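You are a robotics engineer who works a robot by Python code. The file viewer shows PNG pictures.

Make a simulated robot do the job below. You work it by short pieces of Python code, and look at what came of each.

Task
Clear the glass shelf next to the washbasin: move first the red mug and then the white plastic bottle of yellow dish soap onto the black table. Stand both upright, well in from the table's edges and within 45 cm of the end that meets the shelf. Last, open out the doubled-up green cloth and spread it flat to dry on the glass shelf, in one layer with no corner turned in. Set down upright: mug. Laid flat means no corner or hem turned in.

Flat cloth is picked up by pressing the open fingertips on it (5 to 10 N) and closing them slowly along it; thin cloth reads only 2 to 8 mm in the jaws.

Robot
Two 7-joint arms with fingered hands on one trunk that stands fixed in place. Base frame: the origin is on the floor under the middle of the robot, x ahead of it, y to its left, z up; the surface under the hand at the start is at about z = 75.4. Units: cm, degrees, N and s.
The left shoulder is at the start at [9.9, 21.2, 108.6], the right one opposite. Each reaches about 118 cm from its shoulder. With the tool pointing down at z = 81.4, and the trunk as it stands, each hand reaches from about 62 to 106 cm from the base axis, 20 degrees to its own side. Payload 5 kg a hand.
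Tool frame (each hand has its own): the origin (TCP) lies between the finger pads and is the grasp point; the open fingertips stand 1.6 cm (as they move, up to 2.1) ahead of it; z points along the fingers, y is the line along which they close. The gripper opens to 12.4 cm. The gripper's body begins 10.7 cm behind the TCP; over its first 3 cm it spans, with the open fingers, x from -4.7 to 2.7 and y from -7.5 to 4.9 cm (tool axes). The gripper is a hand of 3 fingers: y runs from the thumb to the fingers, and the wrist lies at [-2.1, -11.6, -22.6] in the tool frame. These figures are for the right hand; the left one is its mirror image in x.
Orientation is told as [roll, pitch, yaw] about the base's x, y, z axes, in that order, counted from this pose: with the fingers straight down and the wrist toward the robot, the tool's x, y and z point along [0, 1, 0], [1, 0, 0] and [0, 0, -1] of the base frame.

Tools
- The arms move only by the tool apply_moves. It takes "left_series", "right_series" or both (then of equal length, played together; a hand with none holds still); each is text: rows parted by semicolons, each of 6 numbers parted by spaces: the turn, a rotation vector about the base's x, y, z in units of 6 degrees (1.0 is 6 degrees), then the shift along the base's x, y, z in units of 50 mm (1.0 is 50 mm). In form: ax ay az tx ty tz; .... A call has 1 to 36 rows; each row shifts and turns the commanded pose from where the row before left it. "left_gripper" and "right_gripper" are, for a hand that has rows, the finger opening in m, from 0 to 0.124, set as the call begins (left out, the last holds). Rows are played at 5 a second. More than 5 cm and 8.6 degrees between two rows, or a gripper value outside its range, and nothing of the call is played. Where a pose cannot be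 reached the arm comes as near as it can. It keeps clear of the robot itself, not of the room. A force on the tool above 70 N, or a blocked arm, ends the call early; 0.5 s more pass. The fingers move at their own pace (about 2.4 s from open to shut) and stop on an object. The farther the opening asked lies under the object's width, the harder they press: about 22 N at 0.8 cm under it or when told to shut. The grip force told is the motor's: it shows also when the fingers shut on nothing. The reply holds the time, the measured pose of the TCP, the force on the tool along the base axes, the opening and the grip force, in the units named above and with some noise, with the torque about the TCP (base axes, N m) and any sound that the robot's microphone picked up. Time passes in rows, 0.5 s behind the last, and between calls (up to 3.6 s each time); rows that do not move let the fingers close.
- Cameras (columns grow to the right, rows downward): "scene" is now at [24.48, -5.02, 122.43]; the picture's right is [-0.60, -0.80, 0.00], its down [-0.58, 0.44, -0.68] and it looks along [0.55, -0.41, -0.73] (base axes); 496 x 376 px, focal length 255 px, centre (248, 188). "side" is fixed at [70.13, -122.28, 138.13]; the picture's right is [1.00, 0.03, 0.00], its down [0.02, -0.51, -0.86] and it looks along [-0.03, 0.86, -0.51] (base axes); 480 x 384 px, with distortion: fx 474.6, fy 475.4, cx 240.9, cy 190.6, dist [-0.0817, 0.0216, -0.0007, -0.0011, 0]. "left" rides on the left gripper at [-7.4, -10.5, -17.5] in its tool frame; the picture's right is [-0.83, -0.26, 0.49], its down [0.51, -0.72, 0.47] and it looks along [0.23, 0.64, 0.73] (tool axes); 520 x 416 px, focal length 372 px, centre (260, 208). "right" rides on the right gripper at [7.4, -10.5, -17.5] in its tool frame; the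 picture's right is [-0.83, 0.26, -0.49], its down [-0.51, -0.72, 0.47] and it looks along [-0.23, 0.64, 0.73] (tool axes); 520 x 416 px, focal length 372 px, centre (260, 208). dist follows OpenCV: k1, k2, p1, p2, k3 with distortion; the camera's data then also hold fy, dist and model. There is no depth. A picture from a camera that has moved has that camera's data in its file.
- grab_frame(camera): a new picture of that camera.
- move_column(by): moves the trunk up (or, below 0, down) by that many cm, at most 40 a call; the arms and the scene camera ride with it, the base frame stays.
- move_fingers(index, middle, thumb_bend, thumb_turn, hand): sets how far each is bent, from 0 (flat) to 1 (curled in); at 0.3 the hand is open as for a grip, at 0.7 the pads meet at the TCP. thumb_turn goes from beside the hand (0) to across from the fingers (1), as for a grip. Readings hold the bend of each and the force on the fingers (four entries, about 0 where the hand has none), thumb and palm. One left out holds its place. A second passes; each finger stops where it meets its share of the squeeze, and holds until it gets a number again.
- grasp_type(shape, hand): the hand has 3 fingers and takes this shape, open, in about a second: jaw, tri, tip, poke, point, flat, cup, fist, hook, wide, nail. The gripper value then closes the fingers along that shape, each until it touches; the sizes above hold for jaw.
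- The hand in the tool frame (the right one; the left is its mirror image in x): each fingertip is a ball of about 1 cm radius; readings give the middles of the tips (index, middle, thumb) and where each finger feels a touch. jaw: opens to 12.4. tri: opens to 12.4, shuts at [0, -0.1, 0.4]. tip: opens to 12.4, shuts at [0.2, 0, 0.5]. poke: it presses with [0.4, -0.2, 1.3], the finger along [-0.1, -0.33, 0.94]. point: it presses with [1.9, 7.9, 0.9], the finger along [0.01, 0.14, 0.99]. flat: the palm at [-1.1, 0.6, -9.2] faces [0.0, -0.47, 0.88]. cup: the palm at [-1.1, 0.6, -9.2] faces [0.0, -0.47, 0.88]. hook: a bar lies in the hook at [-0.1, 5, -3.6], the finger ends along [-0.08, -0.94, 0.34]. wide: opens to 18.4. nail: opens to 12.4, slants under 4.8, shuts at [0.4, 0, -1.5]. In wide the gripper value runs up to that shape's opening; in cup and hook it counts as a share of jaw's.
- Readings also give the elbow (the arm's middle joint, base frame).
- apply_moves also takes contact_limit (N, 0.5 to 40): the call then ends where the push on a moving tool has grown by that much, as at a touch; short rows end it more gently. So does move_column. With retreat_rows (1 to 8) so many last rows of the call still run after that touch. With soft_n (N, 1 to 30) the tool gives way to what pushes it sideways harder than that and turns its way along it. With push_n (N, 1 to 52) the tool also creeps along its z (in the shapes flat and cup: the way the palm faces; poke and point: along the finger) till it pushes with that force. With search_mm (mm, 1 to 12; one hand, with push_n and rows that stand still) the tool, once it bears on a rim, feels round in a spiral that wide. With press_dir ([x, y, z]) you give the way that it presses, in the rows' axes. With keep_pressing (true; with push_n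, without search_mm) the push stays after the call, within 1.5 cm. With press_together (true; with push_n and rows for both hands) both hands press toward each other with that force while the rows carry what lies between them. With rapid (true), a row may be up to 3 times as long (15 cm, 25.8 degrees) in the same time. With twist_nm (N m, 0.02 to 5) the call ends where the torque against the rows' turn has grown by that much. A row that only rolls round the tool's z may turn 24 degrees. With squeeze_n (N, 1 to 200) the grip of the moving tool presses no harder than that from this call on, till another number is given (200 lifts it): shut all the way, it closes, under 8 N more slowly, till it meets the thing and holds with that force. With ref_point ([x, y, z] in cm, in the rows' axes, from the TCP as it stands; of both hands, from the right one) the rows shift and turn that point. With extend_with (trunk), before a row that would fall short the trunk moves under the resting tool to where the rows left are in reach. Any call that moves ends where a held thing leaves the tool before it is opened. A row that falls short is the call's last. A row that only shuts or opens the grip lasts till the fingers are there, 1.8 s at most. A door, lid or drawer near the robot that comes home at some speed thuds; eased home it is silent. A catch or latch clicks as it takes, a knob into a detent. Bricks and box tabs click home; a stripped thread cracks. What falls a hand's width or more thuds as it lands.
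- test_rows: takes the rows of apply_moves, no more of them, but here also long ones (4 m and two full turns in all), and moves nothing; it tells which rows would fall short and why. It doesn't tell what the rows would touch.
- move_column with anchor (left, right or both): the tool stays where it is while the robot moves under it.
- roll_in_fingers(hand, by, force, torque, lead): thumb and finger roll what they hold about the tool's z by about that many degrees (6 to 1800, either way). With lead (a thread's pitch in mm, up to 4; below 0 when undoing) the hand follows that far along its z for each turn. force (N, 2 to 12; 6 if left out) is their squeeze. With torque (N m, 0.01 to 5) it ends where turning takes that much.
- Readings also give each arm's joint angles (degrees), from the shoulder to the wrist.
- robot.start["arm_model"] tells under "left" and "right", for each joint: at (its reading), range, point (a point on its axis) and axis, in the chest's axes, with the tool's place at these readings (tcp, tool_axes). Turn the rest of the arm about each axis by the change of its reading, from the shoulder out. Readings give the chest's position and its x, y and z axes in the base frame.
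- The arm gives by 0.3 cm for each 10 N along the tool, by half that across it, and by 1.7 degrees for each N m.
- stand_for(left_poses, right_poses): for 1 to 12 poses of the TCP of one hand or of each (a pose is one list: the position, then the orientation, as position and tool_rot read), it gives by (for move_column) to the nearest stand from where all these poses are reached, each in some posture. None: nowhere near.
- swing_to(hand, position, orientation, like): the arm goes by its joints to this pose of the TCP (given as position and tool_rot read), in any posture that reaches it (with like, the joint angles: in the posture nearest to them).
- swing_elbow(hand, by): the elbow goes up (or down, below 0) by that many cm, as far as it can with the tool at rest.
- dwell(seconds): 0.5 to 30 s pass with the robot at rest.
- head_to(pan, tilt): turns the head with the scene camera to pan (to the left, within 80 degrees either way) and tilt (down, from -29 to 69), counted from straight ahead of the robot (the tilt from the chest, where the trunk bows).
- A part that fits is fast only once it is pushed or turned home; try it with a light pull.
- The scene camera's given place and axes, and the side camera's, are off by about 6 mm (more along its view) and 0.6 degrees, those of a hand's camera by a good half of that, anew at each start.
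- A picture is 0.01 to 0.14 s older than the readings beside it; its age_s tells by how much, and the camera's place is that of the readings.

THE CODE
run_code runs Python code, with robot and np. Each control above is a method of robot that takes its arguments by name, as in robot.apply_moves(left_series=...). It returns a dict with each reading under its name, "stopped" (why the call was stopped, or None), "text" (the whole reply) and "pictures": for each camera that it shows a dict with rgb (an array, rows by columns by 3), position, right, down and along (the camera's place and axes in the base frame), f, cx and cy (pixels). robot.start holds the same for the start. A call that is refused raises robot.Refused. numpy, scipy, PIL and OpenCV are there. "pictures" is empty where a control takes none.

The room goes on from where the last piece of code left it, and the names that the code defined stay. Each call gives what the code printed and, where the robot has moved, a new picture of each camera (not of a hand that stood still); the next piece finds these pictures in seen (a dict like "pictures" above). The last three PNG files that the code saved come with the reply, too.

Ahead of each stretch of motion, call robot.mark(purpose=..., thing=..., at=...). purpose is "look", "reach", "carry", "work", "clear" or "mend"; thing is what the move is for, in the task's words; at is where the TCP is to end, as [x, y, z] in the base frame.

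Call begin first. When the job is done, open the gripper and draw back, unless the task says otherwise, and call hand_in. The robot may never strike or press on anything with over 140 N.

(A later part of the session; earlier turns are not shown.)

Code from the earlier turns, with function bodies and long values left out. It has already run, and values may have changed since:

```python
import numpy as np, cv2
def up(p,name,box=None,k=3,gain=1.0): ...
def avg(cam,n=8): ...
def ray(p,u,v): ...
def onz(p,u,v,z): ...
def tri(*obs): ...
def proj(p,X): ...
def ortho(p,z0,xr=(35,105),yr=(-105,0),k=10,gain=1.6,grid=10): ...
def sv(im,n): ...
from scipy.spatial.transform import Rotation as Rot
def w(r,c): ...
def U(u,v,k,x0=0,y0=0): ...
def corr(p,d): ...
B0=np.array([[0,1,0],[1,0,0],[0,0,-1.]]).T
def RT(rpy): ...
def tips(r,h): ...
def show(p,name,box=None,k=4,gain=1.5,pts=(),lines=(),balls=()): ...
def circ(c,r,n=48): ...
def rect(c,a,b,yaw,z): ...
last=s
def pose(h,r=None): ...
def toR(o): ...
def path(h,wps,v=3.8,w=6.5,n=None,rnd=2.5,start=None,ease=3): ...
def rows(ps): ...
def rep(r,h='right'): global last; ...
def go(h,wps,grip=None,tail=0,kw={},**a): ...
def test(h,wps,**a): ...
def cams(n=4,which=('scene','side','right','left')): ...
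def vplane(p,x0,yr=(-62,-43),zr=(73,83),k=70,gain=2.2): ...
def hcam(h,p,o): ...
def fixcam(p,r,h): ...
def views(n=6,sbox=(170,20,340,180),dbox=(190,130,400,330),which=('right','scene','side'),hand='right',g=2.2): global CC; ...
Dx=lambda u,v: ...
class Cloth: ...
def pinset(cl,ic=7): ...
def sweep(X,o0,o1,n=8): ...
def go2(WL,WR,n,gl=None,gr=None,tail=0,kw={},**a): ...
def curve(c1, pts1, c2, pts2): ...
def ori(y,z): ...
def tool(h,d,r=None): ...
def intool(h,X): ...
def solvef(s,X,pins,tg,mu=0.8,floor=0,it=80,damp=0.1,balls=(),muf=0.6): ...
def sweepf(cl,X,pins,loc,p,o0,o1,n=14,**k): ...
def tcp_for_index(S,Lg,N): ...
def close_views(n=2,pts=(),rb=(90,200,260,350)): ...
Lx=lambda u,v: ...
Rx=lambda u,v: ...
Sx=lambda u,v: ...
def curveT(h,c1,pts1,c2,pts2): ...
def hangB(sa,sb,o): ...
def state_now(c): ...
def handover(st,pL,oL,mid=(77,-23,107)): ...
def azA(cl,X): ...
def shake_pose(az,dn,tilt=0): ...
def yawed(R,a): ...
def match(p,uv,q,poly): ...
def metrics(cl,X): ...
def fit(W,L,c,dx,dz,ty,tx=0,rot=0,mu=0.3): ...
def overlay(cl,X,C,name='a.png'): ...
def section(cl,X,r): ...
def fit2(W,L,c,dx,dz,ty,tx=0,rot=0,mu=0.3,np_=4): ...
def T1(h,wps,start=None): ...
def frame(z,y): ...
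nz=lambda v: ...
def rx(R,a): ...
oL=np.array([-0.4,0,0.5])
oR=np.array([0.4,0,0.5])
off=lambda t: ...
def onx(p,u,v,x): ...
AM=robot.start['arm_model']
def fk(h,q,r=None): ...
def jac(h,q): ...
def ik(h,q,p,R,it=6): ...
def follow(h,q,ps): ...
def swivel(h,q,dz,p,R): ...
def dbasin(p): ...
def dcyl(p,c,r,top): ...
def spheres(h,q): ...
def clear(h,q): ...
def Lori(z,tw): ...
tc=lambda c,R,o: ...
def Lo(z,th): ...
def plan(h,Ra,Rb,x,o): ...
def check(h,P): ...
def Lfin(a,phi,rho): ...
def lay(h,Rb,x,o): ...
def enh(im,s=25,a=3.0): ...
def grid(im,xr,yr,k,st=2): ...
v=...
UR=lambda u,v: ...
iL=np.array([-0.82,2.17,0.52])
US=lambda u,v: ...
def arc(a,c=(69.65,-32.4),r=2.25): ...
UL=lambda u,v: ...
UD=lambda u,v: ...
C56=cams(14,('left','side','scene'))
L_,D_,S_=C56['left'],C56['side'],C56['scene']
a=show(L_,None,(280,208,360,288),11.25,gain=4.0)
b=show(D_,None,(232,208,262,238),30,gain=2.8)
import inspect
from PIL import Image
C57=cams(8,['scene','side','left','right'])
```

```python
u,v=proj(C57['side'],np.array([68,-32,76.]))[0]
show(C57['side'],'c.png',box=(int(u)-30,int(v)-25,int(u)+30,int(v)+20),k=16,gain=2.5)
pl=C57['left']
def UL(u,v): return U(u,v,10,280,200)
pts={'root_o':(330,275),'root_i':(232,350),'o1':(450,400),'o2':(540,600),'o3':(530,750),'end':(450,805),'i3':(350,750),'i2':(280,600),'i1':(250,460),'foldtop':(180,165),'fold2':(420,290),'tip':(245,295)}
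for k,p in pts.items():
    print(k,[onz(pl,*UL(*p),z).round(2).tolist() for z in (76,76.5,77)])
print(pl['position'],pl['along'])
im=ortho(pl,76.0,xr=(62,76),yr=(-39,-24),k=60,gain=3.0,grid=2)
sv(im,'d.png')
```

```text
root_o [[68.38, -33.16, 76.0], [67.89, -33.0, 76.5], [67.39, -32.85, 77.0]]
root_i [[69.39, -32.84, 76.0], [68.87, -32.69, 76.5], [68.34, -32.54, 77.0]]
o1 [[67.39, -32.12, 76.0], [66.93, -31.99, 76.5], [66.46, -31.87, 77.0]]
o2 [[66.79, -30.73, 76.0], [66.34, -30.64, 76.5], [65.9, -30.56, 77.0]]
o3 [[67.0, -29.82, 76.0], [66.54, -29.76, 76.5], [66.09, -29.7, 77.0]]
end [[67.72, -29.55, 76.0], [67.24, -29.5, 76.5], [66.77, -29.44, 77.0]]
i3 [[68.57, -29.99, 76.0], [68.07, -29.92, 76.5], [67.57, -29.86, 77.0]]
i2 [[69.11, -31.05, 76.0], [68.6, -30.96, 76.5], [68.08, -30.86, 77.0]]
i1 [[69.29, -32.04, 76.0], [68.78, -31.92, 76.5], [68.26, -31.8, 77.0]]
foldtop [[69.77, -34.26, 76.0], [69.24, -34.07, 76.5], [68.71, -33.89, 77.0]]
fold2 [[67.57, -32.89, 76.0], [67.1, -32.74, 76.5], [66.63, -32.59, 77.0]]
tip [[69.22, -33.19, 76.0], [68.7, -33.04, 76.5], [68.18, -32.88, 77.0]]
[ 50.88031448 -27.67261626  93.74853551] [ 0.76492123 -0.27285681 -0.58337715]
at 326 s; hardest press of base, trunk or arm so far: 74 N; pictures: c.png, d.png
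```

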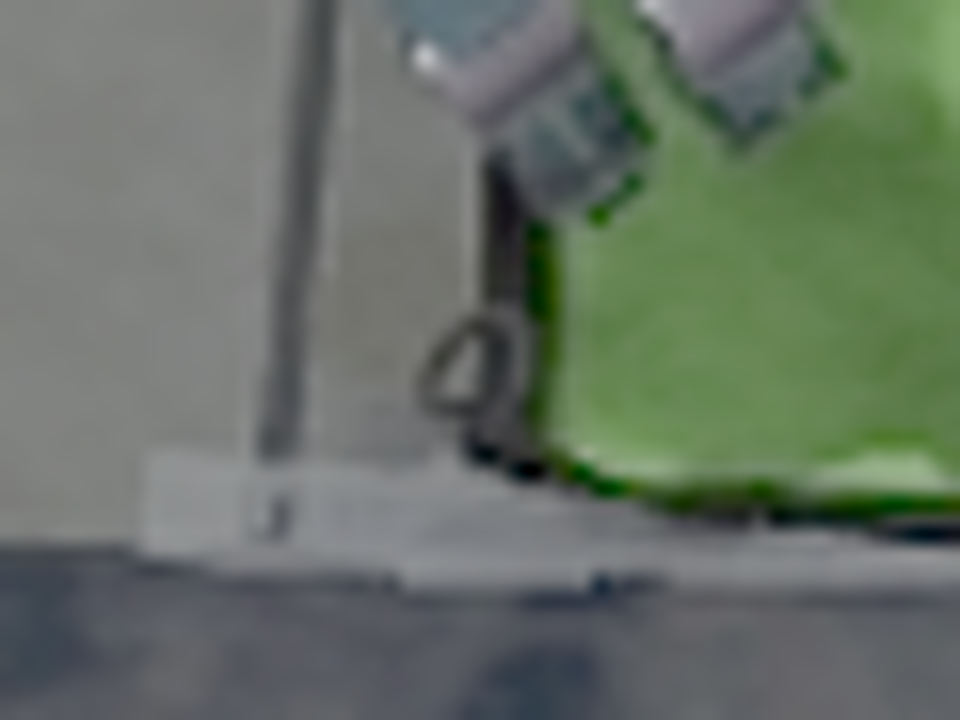

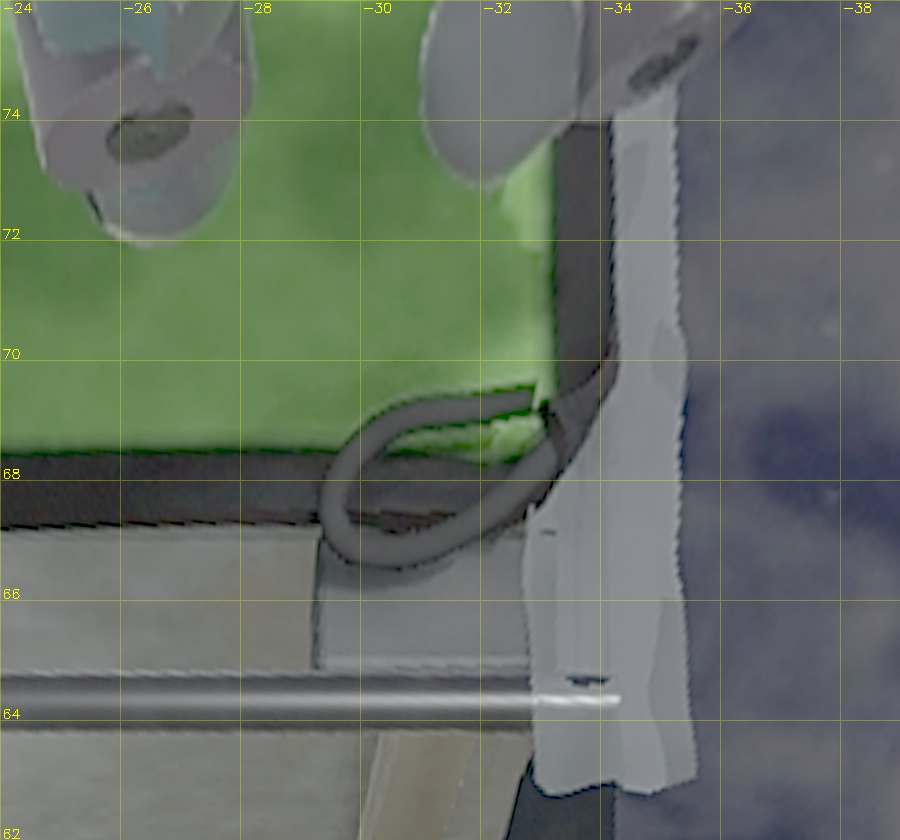

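```python
ps=C57['side'];x0,y0=int(u)-30,int(v)-25
US=lambda a,b:U(a,b,16,x0,y0)
polyL=[UL(*p) for p in [(330,275),(450,400),(520,530),(545,650),(520,760),(450,805),(350,750),(280,600),(250,460),(232,350)]]
for k,p in {'outer':(428,380),'o_low':(450,410),'o_up':(455,340),'far':(492,316),'inner':(522,350),'inner2':(515,400)}.items():
    print(k,[onz(ps,*US(*p),z).round(2).tolist() for z in (76,77)],match(ps,US(*p),pl,polyL))
# hem / rail calibration between both cameras
print('rail',onz(ps,*US(292,300),75.5),onz(pl,372,300,75.5))
print('hem edge',onz(ps,*US(482,250),75.8),onz(pl,*UL(500,950),75.8))
sc=C57['scene'];UC=lambda a,b:U(a,b,18,210,145)
for k,p in {'far':(300,490),'o3':(330,548),'o2':(410,500),'o1':(462,430),'i2':(380,395)}.items():
    print(k,[onz(sc,*UC(*p),z).round(2).tolist() for z in (76,77)])
print('rail sc',onz(sc,*UC(400,660),75.7))
```

```text
outer [[66.97, -31.01, 76.0], [67.02, -32.49, 77.0]] (array([ 67.01, -32.41,  76.95]), 0.0, 0.45)
o_low [[67.31, -31.76, 76.0], [67.36, -33.23, 77.0]] (array([ 67.33, -32.34,  76.39]), 0.0, 0.68)
o_up [[67.32, -29.95, 76.0], [67.37, -31.45, 77.0]] (array([ 67.31, -29.75,  75.86]), 0.0, 4.16)
far [[67.84, -29.3, 76.0], [67.88, -30.81, 77.0]] (array([ 67.89, -31.19,  77.26]), 0.0, 7.41)
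inner [[68.3, -30.17, 76.0], [68.33, -31.67, 77.0]] (array([ 68.3 , -29.74,  75.71]), 0.0, 5.37)
inner2 [[68.24, -31.47, 76.0], [68.27, -32.94, 77.0]] (array([ 68.2 , -29.86,  74.9 ]), 0.0, 4.16)
rail [ 64.84581055 -28.2463832   75.5       ] [ 64.6469607  -28.13741442  75.5       ]
hem edge [ 67.63162471 -27.23248524  75.8       ] [ 67.59134485 -28.63644132  75.8       ]
far [[67.94, -29.79, 76.0], [67.01, -29.24, 77.0]]
o3 [[66.64, -29.45, 76.0], [65.74, -28.91, 77.0]]
o2 [[66.77, -30.96, 76.0], [65.87, -30.39, 77.0]]
o1 [[67.56, -32.45, 76.0], [66.63, -31.85, 77.0]]
i2 [[68.95, -31.92, 76.0], [68.0, -31.33, 77.0]]
rail sc [ 64.38086807 -29.10564557  75.7       ]
at 326 s; hardest press of base, trunk or arm so far: 74 N; pictures: none, as the robot has not moved
```

```python
lo_=np.array([r_[0] for r_ in AM['left']['range']]);hi_=np.array([r_[1] for r_ in AM['left']['range']])
d_=nz([-0.17,0.975,-0.14]);l_=np.array([-0.79,-0.2,-0.58]);l_=nz(l_-d_*(l_@d_))
Fl=np.c_[d_,l_,np.cross(d_,l_)];d0=nz([-1,-1,0]);l0=nz([-1,1,0]);F0=np.c_[d0,l0,np.cross(d0,l0)]
Rloop=Rot.from_matrix(Fl@F0.T);print(np.degrees(Rloop.as_rotvec()),np.degrees(Rloop.magnitude()))
def allik(h,p,R,n=30,seed=0):
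    g=np.random.default_rng(seed);out=[]
    for i in range(n):
        q=g.uniform(lo_*0.8,hi_*0.8);q[3]=g.uniform(40,120)
        for k in range(40):
            pts,Rt,J,E=jac(h,q);e=np.r_[p-pts[-1],Rot.from_matrix(R.as_matrix()@B0@Rt.T).as_rotvec()*57.3]
            dq=np.linalg.pinv(J)@e;dq*=min(1,25/np.abs(dq).max());q=np.clip(q+dq,lo_+3,hi_-3)
            if np.abs(e).max()<0.05: out.append(q);break
    return out
import time
for h in('left','right'):
  for o,p in (((-55,0,0),(68.3,-31,77.1)),((0,0,10),(68,-32,80)),((40,0,25),(67,-34,80)),((58,0,25),(67,-34,80))):
    t0=time.time();Q=allik(h,np.array(p),toR(o),n=16)
    print(h,o,len(Q),round(time.time()-t0,1))
    for q in Q[:5]: print('   ',q.round(0),fk(h,q)[0][3].round(0),clear(h,q).round(1))
```

```text
[-156.14185758   45.53571022  -51.67642191] 170.65823500924935
left (-55, 0, 0) 5 3.3
    [ 80.  13. -64. 107.  17. -55. 100.] [44. 29. 75.] [10.6 -0.2 28.2 41.1 38.6 52.1  3.2]
    [ 140.    4. -131.  107.   -1.  -43. -169.] [ 57.  22. 118.] [17.8  7.  28.2 41.1 38.6 52.1  3.2]
    [ 60.  -2. -42. 107.  15. -63.  70.] [31. 17. 66.] [21.   4.9 28.2 41.1 38.6 52.1  3.2]
    [ 73.   9. -57. 107.  17. -58.  90.] [40. 26. 71.] [13.6  1.6 28.2 41.1 38.6 52.1  3.2]
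    [ 47. -20. -26. 107.  10. -68.  44.] [22.  3. 65.] [26.5  7.  28.2 41.1 38.6 52.1  3.1]
left (0, 0, 10) 1 4.1
    [ 101.   -9.  -72.   89. -156.  111.  -95.] [53. 10. 89.] [23.7  1.6 28.7 25.7 22.7 36.9 12. ]
left (40, 0, 25) 0 4.2
left (58, 0, 25) 0 4.2
right (-55, 0, 0) 5 3.3
    [  55.   18.  -23.  123.  -35. -104.  -15.] [ 28. -35.  66.] [54.3  9.9 28.2 39.9 31.2 50.9  4.8]
    [ 48. -20.   2. 123. -55. -74. -44.] [23. -5. 65.] [44.5  9.9 28.2 39.9 37.5 50.9  4.8]
    [ -47.  136.   59.  123.   31. -108.   64.] [ 46. -52. 111.] [54.3  9.9 28.2 24.4 21.4 33.5  4.8]
    [ -50.  135.   62.  123.   30. -109.   61.] [ 46. -53. 109.] [54.3  9.9 28.2 23.6 19.9 32.6  4.8]
    [ 48. -18.   1. 123. -54. -76. -42.] [23. -7. 64.] [46.4  9.9 28.2 39.9 37.5 50.9  4.8]
right (0, 0, 10) 8 2.7
    [ 62.  59. -20. 124.  52. -81.  30.] [ 24. -61.  86.] [71.3 25.3 28.3 24.1 14.  33.2 11.4]
    [165. -20. 143. 124. 121.  53.  57.] [ 48.  -7. 134.] [46.4 25.3 28.3 27.7 25.2 39.1 12. ]
    [  59.   51.  -12.  124. -131.   87. -155.] [ 25. -58.  81.] [71.3 25.3 28.3 24.6 14.1 33.9  8.4]
    [-36. 106.  62. 124.  59. -52.  52.] [ 26. -66. 112.] [71.3 25.3 28.3 24.7 19.7 34.7 12. ]
    [ -6. 118.  24. 124.  57. -37.  65.] [ 28. -63. 124.] [71.3 25.3 28.3 26.5 22.9 36.8 12. ]
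right (40, 0, 25) 13 1.7
    [ 158.   73. -144.  102.  -26.   38.  152.] [ 25. -66. 114.] [79.8 32.8 25.8  8.2  8.7 19.5  8.6]
    [ 53.  45.   4. 102.  91. -86.   5.] [ 23. -55.  77.] [75.3 32.8 25.8  8.2  2.8 19.5  3.2]
    [145.  -7. 128. 102. 100. 100.  79.] [ 56. -18. 122.] [57.8 32.8 25.8  8.2  8.6 19.5  8.5]
    [-52. 102.  72. 102. -42.  43. 164.] [ 23. -67. 108.] [80.2 32.8 25.8  8.2  7.7 19.5  8.5]
    [-42. 102.  61. 102. 141. -41. -19.] [ 23. -67. 109.] [80.1 32.8 25.8  8.2  8.1 19.5  8.5]
right (58, 0, 25) 10 2.4
    [ 147.   71. -139.   94.   -3.   49.  140.] [ 27. -66. 112.] [79.5 34.3 24.9  3.8  3.2 14.3  5.5]
    [ 53.  38.   9.  94. 100. -91.   7.] [ 24. -51.  74.] [73.8 34.3 24.9  3.8 -0.5 14.3 -1.1]
    [142.   1. 133.  94.  96. 109.  89.] [ 57. -25. 119.] [63.1 34.3 24.9  3.8  3.2 14.3  5.5]
    [-45. 106.  56.  94. -11.  49. 147.] [ 26. -66. 109.] [79.8 34.3 24.9  3.8  3.2 14.3  5.5]
    [ -19.  119.   16.   94. -161.  -51.  -56.] [ 32. -62. 119.] [78.2 34.3 24.9  3.8  3.2 14.3  5.5]
at 326 s; hardest press of base, trunk or arm so far: 74 N; pictures: none, as the robot has not moved
```

```python
def loopstate(R1,R2):
    R=toR(R2)*toR(R1).inv()*Rloop
    d=R.apply(d0);n=R.apply([0,0,1]);return round(np.degrees(R.magnitude())),round(np.degrees(np.arctan2(d[1],d[0]))%360),round(np.degrees(np.arcsin(d[2]))),n.round(2)
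def wristclear(p,R):
    Rt=toR(R).as_matrix()@B0;w=np.array(p)+Rt@np.array([-2.1,-11.6,-22.6])
    return w.round(0),round(dcyl(w,(71.6,-70.5),4.5,93)-6.5,1),round(dcyl(w,(56.5,-68),5.5,85)-6.5,1)
res=[]
for o1 in [(-50,0,0),(-55,0,-15),(-55,15,-15),(-55,-15,-15),(-55,0,-25)]:
    for o2 in [(55,0,0),(55,0,20),(55,-20,20),(55,20,20),(50,0,40),(50,20,40),(50,-20,40),(62,0,10),(45,20,60),(60,20,0)]:
        z2=(toR(o2).as_matrix()@B0)[:,2]
        print(o1,o2,loopstate(o1,o2),'tilt',round(np.degrees(np.arccos(-z2[2]))),wristclear((68,-35,79),o2) if o1==(-50,0,0) else '')
```

```text
(-50, 0, 0) (55, 0, 0) (79, 215, 78, array([0.59, 0.78, 0.2 ])) tilt 55 (array([ 56., -55.,  90.]), np.float64(10.9), np.float64(2.9))
(-50, 0, 0) (55, 0, 20) (82, 235, 78, array([0.29, 0.94, 0.2 ])) tilt 55 (array([ 64., -57.,  90.]), np.float64(4.1), np.float64(2.5))
(-50, 0, 0) (55, -20, 20) (68, 213, 59, array([0.19, 0.9 , 0.39])) tilt 57 (array([ 61., -59.,  86.]), np.float64(5.0), np.float64(-1.6))
(-50, 0, 0) (55, 20, 20) (97, 346, 78, array([ 0.32,  0.95, -0.02])) tilt 57 (array([ 68., -56.,  94.]), np.float64(4.0), np.float64(7.6))
(-50, 0, 0) (50, 0, 40) (91, 230, 80, array([-0.06,  0.99,  0.13])) tilt 50 (array([ 71., -57.,  92.]), np.float64(2.8), np.float64(8.2))
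(-50, 0, 0) (50, 20, 40) (107, 30, 80, array([-0.05,  1.  , -0.08])) tilt 53 (array([ 75., -53.,  95.]), np.float64(6.6), np.float64(14.2))
(-50, 0, 0) (50, -20, 40) (76, 224, 60, array([-0.12,  0.94,  0.32])) tilt 53 (array([ 68., -59.,  87.]), np.float64(0.8), np.float64(3.0))
(-50, 0, 0) (62, 0, 10) (75, 244, 73, array([0.45, 0.84, 0.29])) tilt 62 (array([ 60., -58.,  88.]), np.float64(6.2), np.float64(-0.3))
(-50, 0, 0) (45, 20, 60) (118, 77, 79, array([-0.41,  0.9 , -0.15])) tilt 48 (array([ 80., -49.,  97.]), np.float64(12.6), np.float64(21.0))
(-50, 0, 0) (60, 20, 0) (89, 310, 75, array([0.65, 0.76, 0.04])) tilt 62 (array([ 60., -56.,  92.]), np.float64(7.7), np.float64(3.6))
(-55, 0, -15) (55, 0, 0) (66, 203, 63, array([0.58, 0.71, 0.41])) tilt 55 
(-55, 0, -15) (55, 0, 20) (67, 223, 63, array([0.3 , 0.86, 0.41])) tilt 55 
(-55, 0, -15) (55, -20, 20) (55, 214, 44, array([0.14, 0.8 , 0.58])) tilt 57 
(-55, 0, -15) (55, 20, 20) (82, 264, 79, array([0.4 , 0.9 , 0.19])) tilt 57 
(-55, 0, -15) (50, 0, 40) (76, 233, 65, array([-0.03,  0.94,  0.35])) tilt 50 
(-55, 0, -15) (50, 20, 40) (92, 270, 83, array([0.03, 0.99, 0.13])) tilt 53 
(-55, 0, -15) (50, -20, 40) (62, 228, 45, array([-0.15,  0.84,  0.52])) tilt 53 
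(-55, 0, -15) (62, 0, 10) (61, 224, 60, array([0.45, 0.74, 0.49])) tilt 62 
(-55, 0, -15) (45, 20, 60) (103, 253, 85, array([-0.35,  0.94,  0.07])) tilt 48 
(-55, 0, -15) (60, 20, 0) (76, 250, 74, array([0.7 , 0.67, 0.24])) tilt 62 
(-55, 15, -15) (55, 0, 0) (72, 192, 68, array([0.77, 0.54, 0.35])) tilt 55 
(-55, 15, -15) (55, 0, 20) (70, 212, 68, array([0.53, 0.77, 0.35])) tilt 55 
(-55, 15, -15) (55, -20, 20) (54, 207, 48, array([0.38, 0.71, 0.59])) tilt 57 
(-55, 15, -15) (55, 20, 20) (87, 271, 85, array([0.6 , 0.8 , 0.07])) tilt 57 
(-55, 15, -15) (50, 0, 40) (75, 220, 69, array([0.22, 0.93, 0.3 ])) tilt 50 
(-55, 15, -15) (50, 20, 40) (92, 215, 89, array([0.26, 0.96, 0.02])) tilt 53 
(-55, 15, -15) (50, -20, 40) (58, 220, 49, array([0.11, 0.83, 0.54])) tilt 53 
(-55, 15, -15) (62, 0, 10) (66, 218, 66, array([0.67, 0.62, 0.41])) tilt 62 
(-55, 15, -15) (45, 20, 60) (100, 168, 85, array([-0.11,  0.99, -0.03])) tilt 48 
(-55, 15, -15) (60, 20, 0) (84, 259, 81, array([0.85, 0.51, 0.11])) tilt 62 
(-55, -15, -15) (55, 0, 0) (63, 213, 59, array([0.35, 0.82, 0.45])) tilt 55 
(-55, -15, -15) (55, 0, 20) (67, 233, 59, array([0.05, 0.89, 0.45])) tilt 55 
(-55, -15, -15) (55, -20, 20) (59, 222, 41, array([-0.12,  0.83,  0.54])) tilt 57 
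(-55, -15, -15) (55, 20, 20) (80, 267, 72, array([0.17, 0.94, 0.3 ])) tilt 57 
(-55, -15, -15) (50, 0, 40) (79, 245, 61, array([-0.28,  0.88,  0.38])) tilt 50 
(-55, -15, -15) (50, 20, 40) (93, 281, 76, array([-0.2 ,  0.95,  0.23])) tilt 53 
(-55, -15, -15) (50, -20, 40) (69, 236, 42, array([-0.4 ,  0.79,  0.47])) tilt 53 
(-55, -15, -15) (62, 0, 10) (59, 231, 54, array([0.21, 0.81, 0.55])) tilt 62 
(-55, -15, -15) (45, 20, 60) (107, 290, 80, array([-0.55,  0.82,  0.16])) tilt 48 
(-55, -15, -15) (60, 20, 0) (70, 250, 68, array([0.51, 0.78, 0.37])) tilt 62 
(-55, 0, -25) (55, 0, 0) (61, 194, 54, array([0.54, 0.67, 0.5 ])) tilt 55 
(-55, 0, -25) (55, 0, 20) (60, 214, 54, array([0.28, 0.82, 0.5 ])) tilt 55 
(-55, 0, -25) (55, -20, 20) (49, 210, 35, array([0.09, 0.75, 0.66])) tilt 57 
(-55, 0, -25) (55, 20, 20) (75, 230, 73, array([0.41, 0.87, 0.28])) tilt 57 
(-55, 0, -25) (50, 0, 40) (68, 228, 55, array([-0.04,  0.9 ,  0.44])) tilt 50 
(-55, 0, -25) (50, 20, 40) (83, 237, 75, array([0.05, 0.97, 0.23])) tilt 53 
(-55, 0, -25) (50, -20, 40) (55, 225, 35, array([-0.18,  0.78,  0.6 ])) tilt 53 
(-55, 0, -25) (62, 0, 10) (55, 213, 52, array([0.43, 0.69, 0.58])) tilt 62 
(-55, 0, -25) (45, 20, 60) (94, 241, 76, array([-0.33,  0.93,  0.17])) tilt 48 
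(-55, 0, -25) (60, 20, 0) (70, 220, 70, array([0.7 , 0.63, 0.34])) tilt 62
at 326 s; hardest press of base, trunk or arm so far: 74 N; pictures: none, as the robot has not moved
```

```python
Pp=np.array([68.3,-31.3,77.12])
def plan(o1,o2,Pe=(68.2,-35.2,79.0)):
    R1=toR(o1);R2=toR(o2)
    pre=tc(Pp+[0,0.6,4],R1,oR);pin=tc(Pp,R1,oR)
    P1=path('right',[(pre,R1)],v=3.0,w=6.0)
    P2=path('right',[(pin,R1)],start=P1[-1],n=4,ease=1)
    P3=path('right',[(tc(np.array(Pe),R2,oR),R2)],start=P2[-1],w=7)
    return P1,P2,P3
for o1,o2 in [((-55,0,0),(55,0,15)),((-60,0,0),(56,5,15)),((-58,0,-10),(56,5,15)),((-60,0,10),(56,5,15)),((-64,0,10),(58,5,15))]:
    P1,P2,P3=plan(o1,o2);P=P1+P2[1:]+P3[1:]
    print(o1,o2,loopstate(o1,o2),len(P1),len(P3));check('right',P1+P2[1:]);check('right',P)
    Pq=P1[::2]+[P1[-1],P2[-1]]+P3[1::2]+[P3[-1]]
    print(robot.test_rows(right_series=rows(Pq))['text'][:400])
```

```text
(-55, 0, 0) (55, 0, 15) (77, 245, 75, array([0.38, 0.89, 0.26])) 20 20
right [53.8  9.9 12.9 17.9 10.3 27.9  5.4] [[38.0, -60.0, 107.0], [31.0, -64.0, 106.0], [40.0, -57.0, 99.0], [41.0, -55.0, 96.0]] [ 103.   49.  -85.   78.   13. -119.  -78.] [120.  68. -63. 127. 107. -61.  41.]
right [53.8  9.9 12.9  4.7  1.3 14.7  5. ] [[38.0, -60.0, 107.0], [37.0, -60.0, 101.0], [35.0, -61.0, 98.0], [20.0, -67.0, 100.0]] [  78.   49.  -85.   78.   13. -119.  -78.] [120.  80. -56. 127. 142. -42.  46.]
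right hand would fall short: row 5, 6, 7, 8, 9, 10, 11, 12, 13, 14, 15, 16, 17, 18 (row 5: the arm would meet the other arm; short by 1.3 cm and 4.0 degrees; another posture of the arm reaches the last pose; with extend_with the robot looks for a place from which the rows are in reach)
right fingertips at the last pose, as now bent (base frame): [[70.3, -34.4, 79.4], [70.7, -35.9, 77.4], [66.3, -3
(-60, 0, 0) (56, 5, 15) (77, 269, 72, array([0.41, 0.86, 0.29])) 20 21
right [52.5  9.2 12.9 17.9 10.  27.9  4.6] [[38.0, -60.0, 107.0], [31.0, -64.0, 106.0], [41.0, -57.0, 98.0], [42.0, -54.0, 95.0]] [ 103.   47.  -87.   78.    9. -122.  -78.] [120.  68. -63. 127. 107. -61.  38.]
right [52.5  9.2 12.9  4.2  1.2 14.4  4.6] [[38.0, -60.0, 107.0], [38.0, -60.0, 101.0], [34.0, -61.0, 97.0], [21.0, -67.0, 99.0]] [  76.   47.  -87.   78.    9. -122.  -78.] [120.  78. -52. 127. 137. -47.  45.]
right hand would fall short: row 5, 6, 7, 8, 9, 10, 11, 12, 13, 14, 15, 16, 17, 18, 19 (row 5: the arm would meet the other arm; short by 1.6 cm and 5.0 degrees; another posture of the arm reaches the last pose; with extend_with the robot looks for a place from which the rows are in reach)
right fingertips at the last pose, as now bent (base frame): [[70.4, -34.4, 79.2], [70.6, -35.9, 77.2], [66.3
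(-58, 0, -10) (56, 5, 15) (71, 239, 69, array([0.42, 0.83, 0.36])) 21 21
right [51.3  6.3 12.9 17.9 10.2 27.9  4.9] [[38.0, -60.0, 107.0], [32.0, -64.0, 106.0], [42.0, -56.0, 100.0], [44.0, -52.0, 95.0]] [ 105.   45.  -87.   78.   15. -128.  -78.] [120.  67. -63. 124. 107. -62.  45.]
right [51.3  6.3 12.9  4.2  1.  14.4  4.9] [[38.0, -60.0, 107.0], [40.0, -58.0, 101.0], [36.0, -60.0, 97.0], [21.0, -67.0, 98.0]] [  74.   45.  -87.   78.   15. -128.  -78.] [120.  77. -49. 124. 136. -48.  49.]
right hand would fall short: row 5, 6, 7, 8, 9, 10, 11, 12, 13, 14, 15, 16, 17, 18, 19, 20 (row 5: the arm would meet the other arm; short by 1.4 cm and 5.0 degrees; another posture of the arm reaches the last pose; with extend_with the robot looks for a place from which the rows are in reach)
right fingertips at the last pose, as now bent (base frame): [[70.3, -34.4, 79.2], [70.5, -35.9, 77.1], [
(-60, 0, 10) (56, 5, 15) (86, 300, 71, array([0.38, 0.9 , 0.2 ])) 18 21
right [54.8 12.4 12.9 17.9 10.4 27.9  4.6] [[38.0, -60.0, 107.0], [30.0, -65.0, 106.0], [38.0, -59.0, 98.0], [39.0, -57.0, 95.0]] [ 101.   52.  -86.   78.    5. -113.  -78.] [120.  69. -63. 130. 107. -59.  32.]
right [54.8 12.4 12.9  4.2  1.3 14.4  4.6] [[38.0, -60.0, 107.0], [38.0, -59.0, 98.0], [30.0, -64.0, 99.0], [21.0, -67.0, 100.0]] [  79.   52.  -86.   78.    5. -113.  -78.] [120.  78. -56. 130. 138. -46.  41.]
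right hand would fall short: row 5, 6, 7, 8, 9, 10, 11, 12, 13, 14, 15, 16, 17, 18, 19, 20 (row 5: the arm would meet the other arm; short by 2.5 cm and 7.0 degrees; another posture of the arm reaches the last pose; with extend_with the robot looks for a place from which the rows are in reach)
right fingertips at the last pose, as now bent (base frame): [[70.3, -34.4, 79.2], [70.5, -35.9, 77.2], [
(-64, 0, 10) (58, 5, 15) (82, 296, 66, array([0.4 , 0.88, 0.28])) 19 22
right [53.9 11.3 12.9 17.9 10.  27.9  3.9] [[38.0, -60.0, 107.0], [30.0, -65.0, 106.0], [38.0, -58.0, 98.0], [40.0, -56.0, 94.0]] [ 100.   50.  -87.   78.    1. -115.  -78.] [120.  69. -63. 130. 107. -59.  30.]
right [53.9 11.3 12.9  3.9  0.6 14.   3.9] [[38.0, -60.0, 107.0], [37.0, -60.0, 99.0], [31.0, -63.0, 98.0], [21.0, -67.0, 99.0]] [  77.   50.  -87.   78.    1. -115.  -78.] [120.  78. -53. 130. 140. -46.  40.]
right hand would fall short: row 5, 6, 7, 8, 9, 10, 11, 12, 13, 14, 15, 16, 17, 18, 19, 20, 21, 22, 23 (row 5: the arm would meet the other arm; short by 1.4 cm and 4.0 degrees; another posture of the arm reaches the last pose; with extend_with the robot looks for a place from which the rows are in reach)
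right fingertips at the last pose, as now bent (base frame): [[70.3, -34.4, 79.3], [70.5, -35
at 326 s; hardest press of base, trunk or arm so far: 74 N; pictures: scene, side
```

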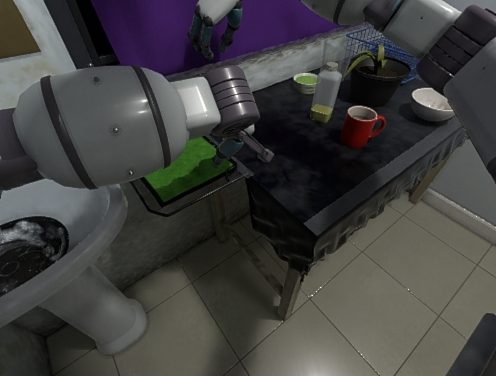

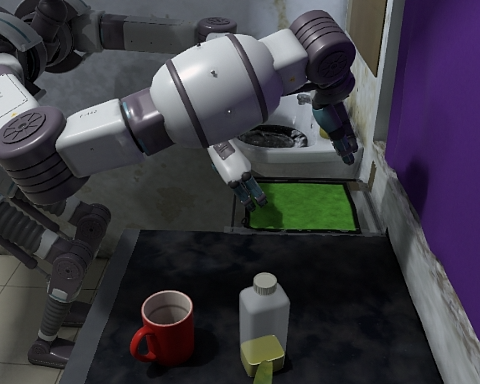

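```python
camL=np.array([-7.4,-10.5,-17.5]);alL=nz([0.23,0.64,0.73])
qs_r=allik('right',tc(Pp,toR((-58,0,0)),oR),toR((-58,0,0)),n=40,seed=2)
for q in qs_r: print(q.round(0),fk('right',q)[0][3].round(0))
qr=ik('right',np.array([133,44,-121,123,31,-108,64.]),tc(Pp,toR((-58,0,0)),oR),toR((-58,0,0)),20);print(qr.round(0),fk('right',qr)[0].round(0))
Sr=spheres('right',qr)
for p,o in [((66,8,104),(10,0,-80)),((70,5,102),(0,-10,-80)),((62,6,104),(20,0,-75)),((74,6,100),(0,0,-100)),((60,10,102),(20,0,-70)),((72,4,104),(10,0,-90)),((80,0,100),(0,0,-100))]:
    R=toR(o);Rt=R.as_matrix()@B0;c=np.array(p)+Rt@camL;a=Rt@alL
    ang=[round(np.degrees(np.arccos(nz(np.array(X)-c)@a))) for X in((68,-33,76),(95,-10,76),(95,-33,76),(69,-10,76))]
    P=path('left',[((68,-27,90),None),(p,R)]);q=follow('left',last['left_joint angles'],P)[-1]
    d=min(np.linalg.norm(a_-b_)-r1-r2 for a_,r1 in spheres('left',q) for b_,r2 in Sr)
    print(p,o,'cam',c.round(0),ang,'to right',round(d,1));check('left',P)
```

```text
[ 47. -20.   2. 123. -57. -73. -44.] [22. -5. 65.]
[  59.   26.  -31.  123.  -31. -110.   -8.] [ 30. -41.  69.]
[  61.   29.  -34.  123.  -29. -111.   -5.] [ 31. -42.  71.]
[ 47. -18.   0. 123. -57. -75. -43.] [22. -6. 64.]
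[ 139.   40. -128.  123.   35. -107.   67.] [ 48. -50. 114.]
[ 48.  -9.  -6. 123. -53. -83. -37.] [ 23. -14.  63.]
[  57.   23.  -28.  123.  -34. -107.  -12.] [ 29. -38.  68.]
[ 51.   6. -15. 123. 134.  95. 153.] [ 25. -26.  63.]
[ 150.   30. -144.  123.   44.  -97.   79.] [ 50. -43. 123.]
[ 144.   37. -135.  123. -141.  103. -108.] [ 49. -48. 118.]
[ 47. -17.  -1. 123. -56. -76. -42.] [22. -8. 64.]
[ 47. -20.   2. 123. -57. -73. -44.] [22. -5. 65.]
[ 50.   4. -14. 123. -47. -94. -28.] [ 25. -24.  63.]
[ 47. -18.   1. 123. -57. -74. -43.] [22. -6. 64.]
[ -38.  142.   47.  123.   38. -105.   71.] [ 49. -48. 117.]
[ 47. -20.   2. 123. -57. -73. -44.] [22. -5. 65.]
[ 48. -12.  -4. 123. -55. -80. -39.] [ 23. -11.  63.]
[ 128.   45. -116.  123.   27. -112.   58.] [ 46. -53. 108.]
[ 133.   43. -122.  123.   31. -110.   63.] [[ 10. -13. 108.]
 [ 10. -21. 108.]
 [ 20. -31. 110.]
 [ 47. -52. 111.]
 [ 52. -40. 104.]
 [ 57. -13.  91.]
 [ 60. -17.  89.]
 [ 68. -31.  78.]]
(66, 8, 104) (10, 0, -80) cam [ 54.  17. 120.] [17, 13, 9, 14] to right 22.8
left [-16.4  15.1  30.8  31.   28.4  42.1  12.2] [[58.0, 20.0, 106.0], [58.0, 26.0, 111.0], [50.0, 48.0, 112.0], [43.0, 56.0, 111.0]] [124.   3. -94.  99.  46. -76. -16.] [130.  50. -70. 118. 102. -69.  32.]
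(70, 5, 102) (0, -10, -80) cam [ 60.  17. 117.] [14, 20, 7, 19] to right 22.7
left [-14.5  15.1  24.1  31.   28.4  42.1  12.2] [[58.0, 20.0, 106.0], [58.0, 27.0, 111.0], [51.0, 46.0, 109.0], [45.0, 54.0, 107.0]] [121.   3. -94.  99.  46. -76. -22.] [129.  47. -66. 113. 109. -63.  32.]
(62, 6, 104) (20, 0, -75) cam [ 47.  13. 118.] [21, 11, 6, 16] to right 19.9
left [-17.   15.1  31.2  31.   28.4  42.1  12.2] [[58.0, 20.0, 106.0], [58.0, 26.0, 111.0], [51.0, 46.0, 113.0], [42.0, 57.0, 113.0]] [124.   3. -94.  99.  46. -77.  -2.] [133.  52. -72. 128.  88. -69.  32.]
(74, 6, 100) (0, 0, -100) cam [ 69.  18. 118.] [11, 23, 17, 11] to right 23.0
left [-8.5 15.1 15.4 31.  28.4 42.1 12.2] [[58.0, 20.0, 106.0], [58.0, 27.0, 111.0], [52.0, 44.0, 109.0], [50.0, 48.0, 108.0]] [124.   3. -94.  91.  46. -83. -45.] [129.  38. -70. 107. 116. -67.  32.]
(60, 10, 102) (20, 0, -70) cam [ 44.  15. 116.] [24, 6, 11, 14] to right 20.9
left [-20.3  15.1  31.2  31.   28.4  42.1  12.2] [[58.0, 20.0, 106.0], [58.0, 26.0, 111.0], [49.0, 49.0, 113.0], [38.0, 60.0, 112.0]] [124.   3. -94.  99.  46. -77.   2.] [132.  58. -73. 133.  86. -69.  32.]
(72, 4, 104) (10, 0, -90) cam [ 62.  14. 120.] [16, 18, 7, 19] to right 22.6
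left [-11.   15.1  23.3  31.   28.4  42.1  12.2] [[58.0, 20.0, 106.0], [58.0, 26.0, 111.0], [52.0, 44.0, 111.0], [48.0, 50.0, 111.0]] [124.   3. -94.  99.  46. -76. -31.] [130.  42. -70. 110. 106. -67.  32.]
(80, 0, 100) (0, 0, -100) cam [ 75.  12. 118.] [14, 22, 13, 20] to right 23.8
left [-1.1 15.1  9.4 31.  28.4 42.1 12.2] [[58.0, 20.0, 106.0], [58.0, 27.0, 111.0], [54.0, 40.0, 109.0], [54.0, 40.0, 109.0]] [124.   3. -94.  78.  46. -84. -48.] [129.  28. -71. 104. 113. -66.  32.]
at 326 s; hardest press of base, trunk or arm so far: 74 N; pictures: none, as the robot has not moved
```

```python
qr2=ik('right',np.array([144,37,-135,123,39,-103,72.]),tc(Pp+[0,0,4],toR((-58,0,0)),oR),toR((-58,0,0)),20)
Sr=spheres('right',qr)+spheres('right',qr2)
g=np.random.default_rng(1);out=[];t0=time.time()
while time.time()-t0<45:
    p=np.array([g.uniform(68,86),g.uniform(-16,4),g.uniform(96,116)]).round();o=np.array([g.uniform(-10,40),g.uniform(-35,10),g.uniform(-100,-45)]).round()
    R=toR(o);Rt=R.as_matrix()@B0;c=p+Rt@camL;a=Rt@alL
    ang=[round(np.degrees(np.arccos(nz(np.array(X)-c)@a))) for X in((68,-35,76),(95,-10,76),(95,-33,76),(69,-10,76))]
    if max(ang)>27: continue
    P=path('left',[(p,R)],v=5,w=8,ease=1);q=follow('left',last['left_joint angles'],P)[-1]
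    if (q<lo_+8).any() or (q>hi_-8).any(): continue
    cl=clear('left',q)
    d=min(np.linalg.norm(a_-b_)-r1-r2 for a_,r1 in spheres('left',q) for b_,r2 in Sr)
    out.append((min(cl[0],cl[2]+3,d+2),p,o,c.round(0),ang,round(d,1),cl[:3].round(1),q.round(0)))
out.sort(key=lambda x:-x[0]);print(len(out))
for x in out[:10]: print(x)
```

```text
235
(np.float64(8.489313373002602), array([ 82.,  -9., 103.]), array([-10.,   7., -90.]), array([ 78.,  -1., 123.]), [16, 26, 11, 27], np.float64(23.4), array([10.7, 23.4,  5.5]), array([131.,  13., -73.,  61., 111., -90., -34.]))
(np.float64(7.277374685235728), array([ 78.,  -8., 108.]), array([ -8.,   6., -90.]), array([ 73.,   1., 127.]), [12, 27, 12, 26], np.float64(22.7), array([ 7.3, 25.2, 10.3]), array([133.,  17., -71.,  71., 112., -90., -28.]))
(np.float64(5.91054265856647), array([ 78.,  -8., 110.]), array([ -8.,   7., -76.]), array([ 71.,  -1., 130.]), [18, 22, 6, 27], np.float64(23.9), array([ 5.9, 26.1, 12.5]), array([133.,  19., -69.,  74., 106., -87., -13.]))
(np.float64(5.825997667393622), array([83., -3., 99.]), array([ -8.,   8., -91.]), array([ 78.,   5., 119.]), [20, 19, 13, 22], np.float64(23.0), array([ 5.8, 22. ,  5.1]), array([129.,  19., -76.,  66., 111., -88., -39.]))
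(np.float64(4.37492213767672), array([ 77.,  -4., 107.]), array([ -9.,   8., -92.]), array([ 73.,   4., 127.]), [11, 24, 15, 19], np.float64(22.8), array([ 4.4, 25.2, 10.6]), array([132.,  21., -72.,  74., 113., -92., -30.]))
(np.float64(3.753819120862474), array([ 82.,  -3., 106.]), array([  -2.,   -2., -100.]), array([ 77.,   9., 123.]), [13, 26, 11, 26], np.float64(25.8), array([ 3.8, 23.5,  6.5]), array([130.,  22., -71.,  68., 117., -87., -49.]))
(np.float64(3.649518570437543), array([ 75.,  -9., 106.]), array([  9.,  10., -95.]), array([ 66.,  -1., 124.]), [15, 25, 10, 26], np.float64(16.1), array([ 3.6, 26.9, 19.3]), array([135.,  22., -75.,  87., 103., -81., -31.]))
(np.float64(3.505693872657389), array([ 75.,  -5., 115.]), array([ -9.,   6., -79.]), array([ 69.,   2., 134.]), [13, 22, 8, 24], np.float64(26.2), array([ 3.5, 28.1, 14.7]), array([136.,  22., -67.,  77., 111., -91., -14.]))
(np.float64(3.134948803738247), array([ 69., -12.,  96.]), array([ 22.,   8., -63.]), array([ 53., -10., 111.]), [27, 17, 8, 26], np.float64(3.6), array([ 3.1, 22.9, 29.4]), array([133.,  23., -84., 111.,  69., -77.,  19.]))
(np.float64(2.7631700579838707), array([ 76.,  -4., 110.]), array([-10.,   3., -89.]), array([ 72.,   5., 129.]), [9, 26, 13, 23], np.float64(24.7), array([ 2.8, 25.2, 11.7]), array([132.,  23., -69.,  76., 115., -90., -26.]))
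at 326 s; hardest press of base, trunk or arm so far: 74 N; pictures: none, as the robot has not moved
```

```python
WL=[((70,-26,89),None),((79,-15,104),(0,5,-85))]
PL=path('left',WL);check('left',PL);print(len(PL))
ql=follow('left',last['left_joint angles'],PL)[-1]
print(min(np.linalg.norm(a_-b_)-r1-r2 for a_,r1 in spheres('left',ql) for b_,r2 in Sr))
for o1,o2 in [((-55,0,0),(55,8,22)),((-58,0,-5),(56,8,22))]:
    P1,P2,P3=plan(o1,o2,Pe=(68.2,-35.0,79.5))
    Pq=[P1[0]]*4+P1[::2]+[P1[-1],P2[-1]]+P3[1::2]+[P3[-1]]
    Lq=PL[::2]+[PL[-1]]*(len(Pq)-len(PL[::2]))
    print(loopstate(o1,o2),wristclear(P3[-1][0],o2));print(robot.test_rows(right_series=rows(Pq),left_series=rows(Lq))['text'][:900])
```

```text
left [ 9.3 15.1 13.2 31.  28.4 42.1 12.2] [[58.0, 20.0, 106.0], [58.0, 24.0, 110.0], [57.0, 30.0, 112.0], [57.0, 29.0, 113.0]] [124.   3. -94.  75.  46. -80. -23.] [130.  15. -72. 101. 102. -70.  32.]
12
17.933651553512014
(85, 282, 78, array([0.29, 0.94, 0.18])) (array([ 67., -58.,  92.]), np.float64(2.8), np.float64(5.0))
every row is in reach
left fingertips at the last pose, as now bent (base frame): [[78.3, -17.0, 103.3], [80.7, -16.9, 103.3], [78.7, -12.6, 103.9]]
right fingertips at the last pose, as now bent (base frame): [[70.3, -34.0, 79.6], [70.6, -35.5, 77.7], [66.5, -36.2, 79.6]]
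(79, 267, 73, array([0.32, 0.91, 0.28])) (array([ 67., -58.,  92.]), np.float64(2.6), np.float64(4.7))
every row is in reach
left fingertips at the last pose, as now bent (base frame): [[78.3, -17.0, 103.3], [80.7, -16.9, 103.3], [78.7, -12.6, 103.9]]
right fingertips at the last pose, as now bent (base frame): [[70.2, -33.9, 79.6], [70.5, -35.4, 77.6], [66.4, -36.2, 79.5]]
at 326 s; hardest press of base, trunk or arm so far: 74 N; pictures: scene, side
```

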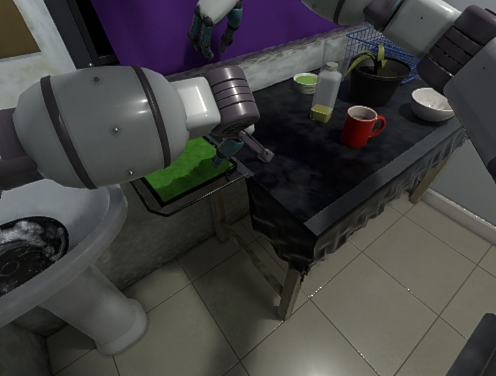

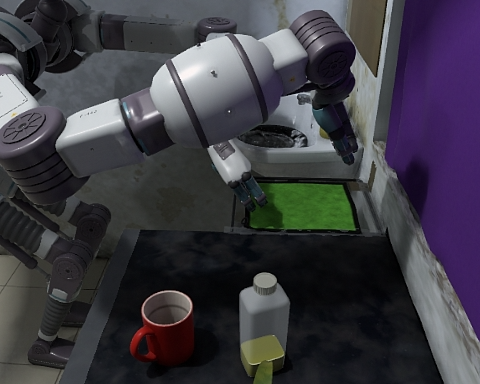

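```python
def hs(h,q):
    pts,Rt=fk(h,q);return spheres(h,q)+[(pts[7]+Rt@np.array(v_),r_) for v_,r_ in(((0,0,-1),3.5),((0,0,-6),6))]
for o1,o2 in [((-58,0,-5),(62,0,-20)),((-58,0,-5),(65,0,-30)),((-58,0,-5),(62,8,-15))]:
    P1,P2,P3=plan(o1,o2,Pe=(68.2,-35.0,79.5))
    Pq=[P1[0]]*4+P1[::2]+[P1[-1],P2[-1]]+P3[1::2]+[P3[-1]]
    Lq=PL[::2]+[PL[-1]]*(len(Pq)-len(PL[::2]))
    print(loopstate(o1,o2),wristclear(P3[-1][0],o2));print(robot.test_rows(right_series=rows(Pq),left_series=rows(Lq))['text'][:500])
    qq=follow('right',ik('right',np.array([139,40,-128,123,35,-107,67.]),*P3[0],20),P3)
    print(np.min([clear('right',x) for x in qq],0).round(1),qq[-1].round(0),fk('right',qq[-1])[0][3].round(0))
RR=[P1[0]]*6+P1;LL=PL+[PL[-1]]*(len(RR)-len(PL))
qa=follow('right',last['right_joint angles'],RR);qb=follow('left',last['left_joint angles'],LL)
print([round(min(np.linalg.norm(a_-b_)-r1-r2 for a_,r1 in hs('left',y_) for b_,r2 in hs('right',x_)),1) for x_,y_ in zip(qa,qb)])
```

```text
(65, 215, 64, array([0.79, 0.43, 0.44])) (array([ 50., -51.,  88.]), np.float64(18.0), np.float64(6.3))
every row is in reach
left fingertips at the last pose, as now bent (base frame): [[78.3, -17.0, 103.3], [80.7, -16.9, 103.3], [78.7, -12.6, 103.9]]
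right fingertips at the last pose, as now bent (base frame): [[70.4, -35.5, 79.9], [70.0, -36.7, 77.7], [66.2, -34.6, 79.2]]
[52.7  8.1 27.3 17.2  6.3 26.3  4.1] [ 75.  89. -65. 118. -54.  -2. 203.] [ 14. -69. 106.]
(65, 208, 61, array([0.84, 0.27, 0.47])) (array([ 47., -48.,  87.]), np.float64(22.1), np.float64(10.0))
every row is in reach
left fingertips at the last pose, as now bent (base frame): [[78.3, -17.0, 103.3], [80.7, -16.9, 103.3], [78.7, -12.6, 103.9]]
right fingertips at the last pose, as now bent (base frame): [[70.3, -35.8, 79.9], [69.7, -36.8, 77.7], [66.3, -34.2, 79.2]]
[52.7  8.1 27.3 18.6 10.  29.2  3.5] [ 122.   90. -116.  122.  -33.  -16.  187.] [ 13. -69. 107.]
(70, 235, 68, array([0.8 , 0.49, 0.35])) (array([ 53., -53.,  90.]), np.float64(14.7), np.float64(4.4))
every row is in reach
left fingertips at the last pose, as now bent (base frame): [[78.3, -17.0, 103.3], [80.7, -16.9, 103.3], [78.7, -12.6, 103.9]]
right fingertips at the last pose, as now bent (base frame): [[70.5, -35.3, 79.6], [69.9, -36.4, 77.4], [66.2, -34.7, 79.5]]
[52.7  8.1 27.3 14.7  4.4 23.3  4.2] [ 124.   88. -112.  114.  138.  -10.   16.] [ 15. -69. 107.]
[np.float64(14.8), np.float64(14.5), np.float64(13.8), np.float64(12.6), np.float64(11.2), np.float64(10.3), np.float64(10.0), np.float64(10.2), np.float64(10.7), np.float64(11.4), np.float64(11.7), np.float64(10.9), np.float64(10.0), np.float64(9.2), np.float64(8.6), np.float64(8.2), np.float64(8.0), np.float64(8.1), np.float64(8.3), np.float64(8.4), np.float64(8.8), np.float64(9.3), np.float64(10.0), np.float64(10.8), np.float64(11.6), np.float64(12.0), np.float64(12.2)]
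at 326 s; hardest press of base, trunk or arm so far: 74 N; pictures: scene, side
```

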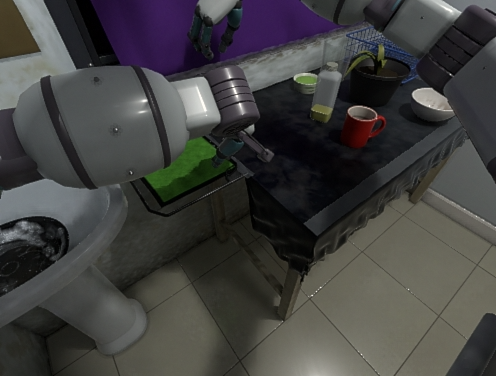

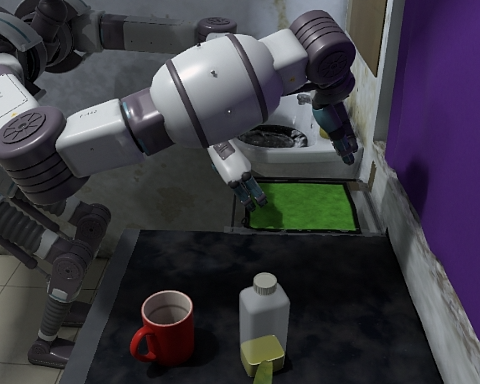

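```python
o1=(-58,0,-5);R1=toR(o1)
pre=tc(Pp+[0,0.5,3.2],R1,oR)
P1=path('right',[(pre,R1)],v=3.0,w=6.0)
RR=[P1[0]]*5+P1;LL=PL+[PL[-1]]*(len(RR)-len(PL))
robot.mark(purpose='mend',thing='green cloth',at=pre.round(1).tolist())
r=robot.apply_moves(left_series=rows(LL),right_series=rows(RR),right_gripper=0.021)
rep(r,'left');rep(r,'right');print(tips(last,'right').round(2),pre)
C58=cams(6)
Lp=np.array([[68.3,-32.5,77.03],[68.3,-31.8,76.97],[68.3,-30.9,76.8],[68.2,-29.95,76.35],[67.7,-29.55,76.0],[67.1,-29.85,75.9],[67.0,-30.75,75.8],[67.35,-32.1,76.05],[67.9,-33,76.5]])
def zoom(p,X,name,w=40,hh=32,k=12,gain=2.5,**a):
    u,v=proj(p,np.array(X,float))[0];b=(max(0,int(u)-w),max(0,int(v)-hh),int(u)+w,int(v)+hh);show(p,name,box=b,k=k,gain=gain,**a);print(name,b,k);return b
bR=zoom(C58['right'],(68,-31.5,77.5),'a.png',w=70,hh=60,k=7,pts=Lp)
bL=zoom(C58['left'],(68,-31.5,77.5),'b.png',pts=Lp)
```

```text
t 331.2 stopped None {'position': [78.99, -14.83, 104.12], 'tool_rot': [0.2, 4.9, -85.0], 'force': [0.4, -0.3, -0.4], 'torque': [0.04, -0.02, 0.01], 'grip_width': 2.43, 'finger_force': 0.1, 'finger forces': [0.0, 0.0, 0.0, 0.1, 0.1, 0.1], 'joint angles': [130.2, 14.2, -71.6, 74.9, 101.2, -80.1, -23.0], 'elbow': [56.95, 29.66, 112.75]}
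t 331.2 stopped None {'position': [68.3, -30.71, 80.94], 'tool_rot': [-58.1, -0.2, -5.0], 'force': [-1.1, -0.3, 0.0], 'torque': [0.02, 0.02, 0.0], 'grip_width': 2.27, 'finger_force': 0.0, 'finger forces': [0.1, 0.1, 0.0, 0.1, 0.0, 0.0], 'joint angles': [131.9, 43.1, -115.4, 121.7, 34.1, -115.4, 60.9], 'elbow': [46.86, -51.44, 110.27]}
[[ 70.37 -30.88  79.93]
 [ 70.21 -32.13  82.09]
 [ 66.13 -30.73  80.86]] [ 68.31848193 -30.5887506   80.92417887]
a.png (134, 223, 274, 343) 7
b.png (355, 154, 435, 218) 12
at 331 s; hardest press of base, trunk or arm so far: 74 N; pictures: scene, right, left, side, a.png, b.png
```

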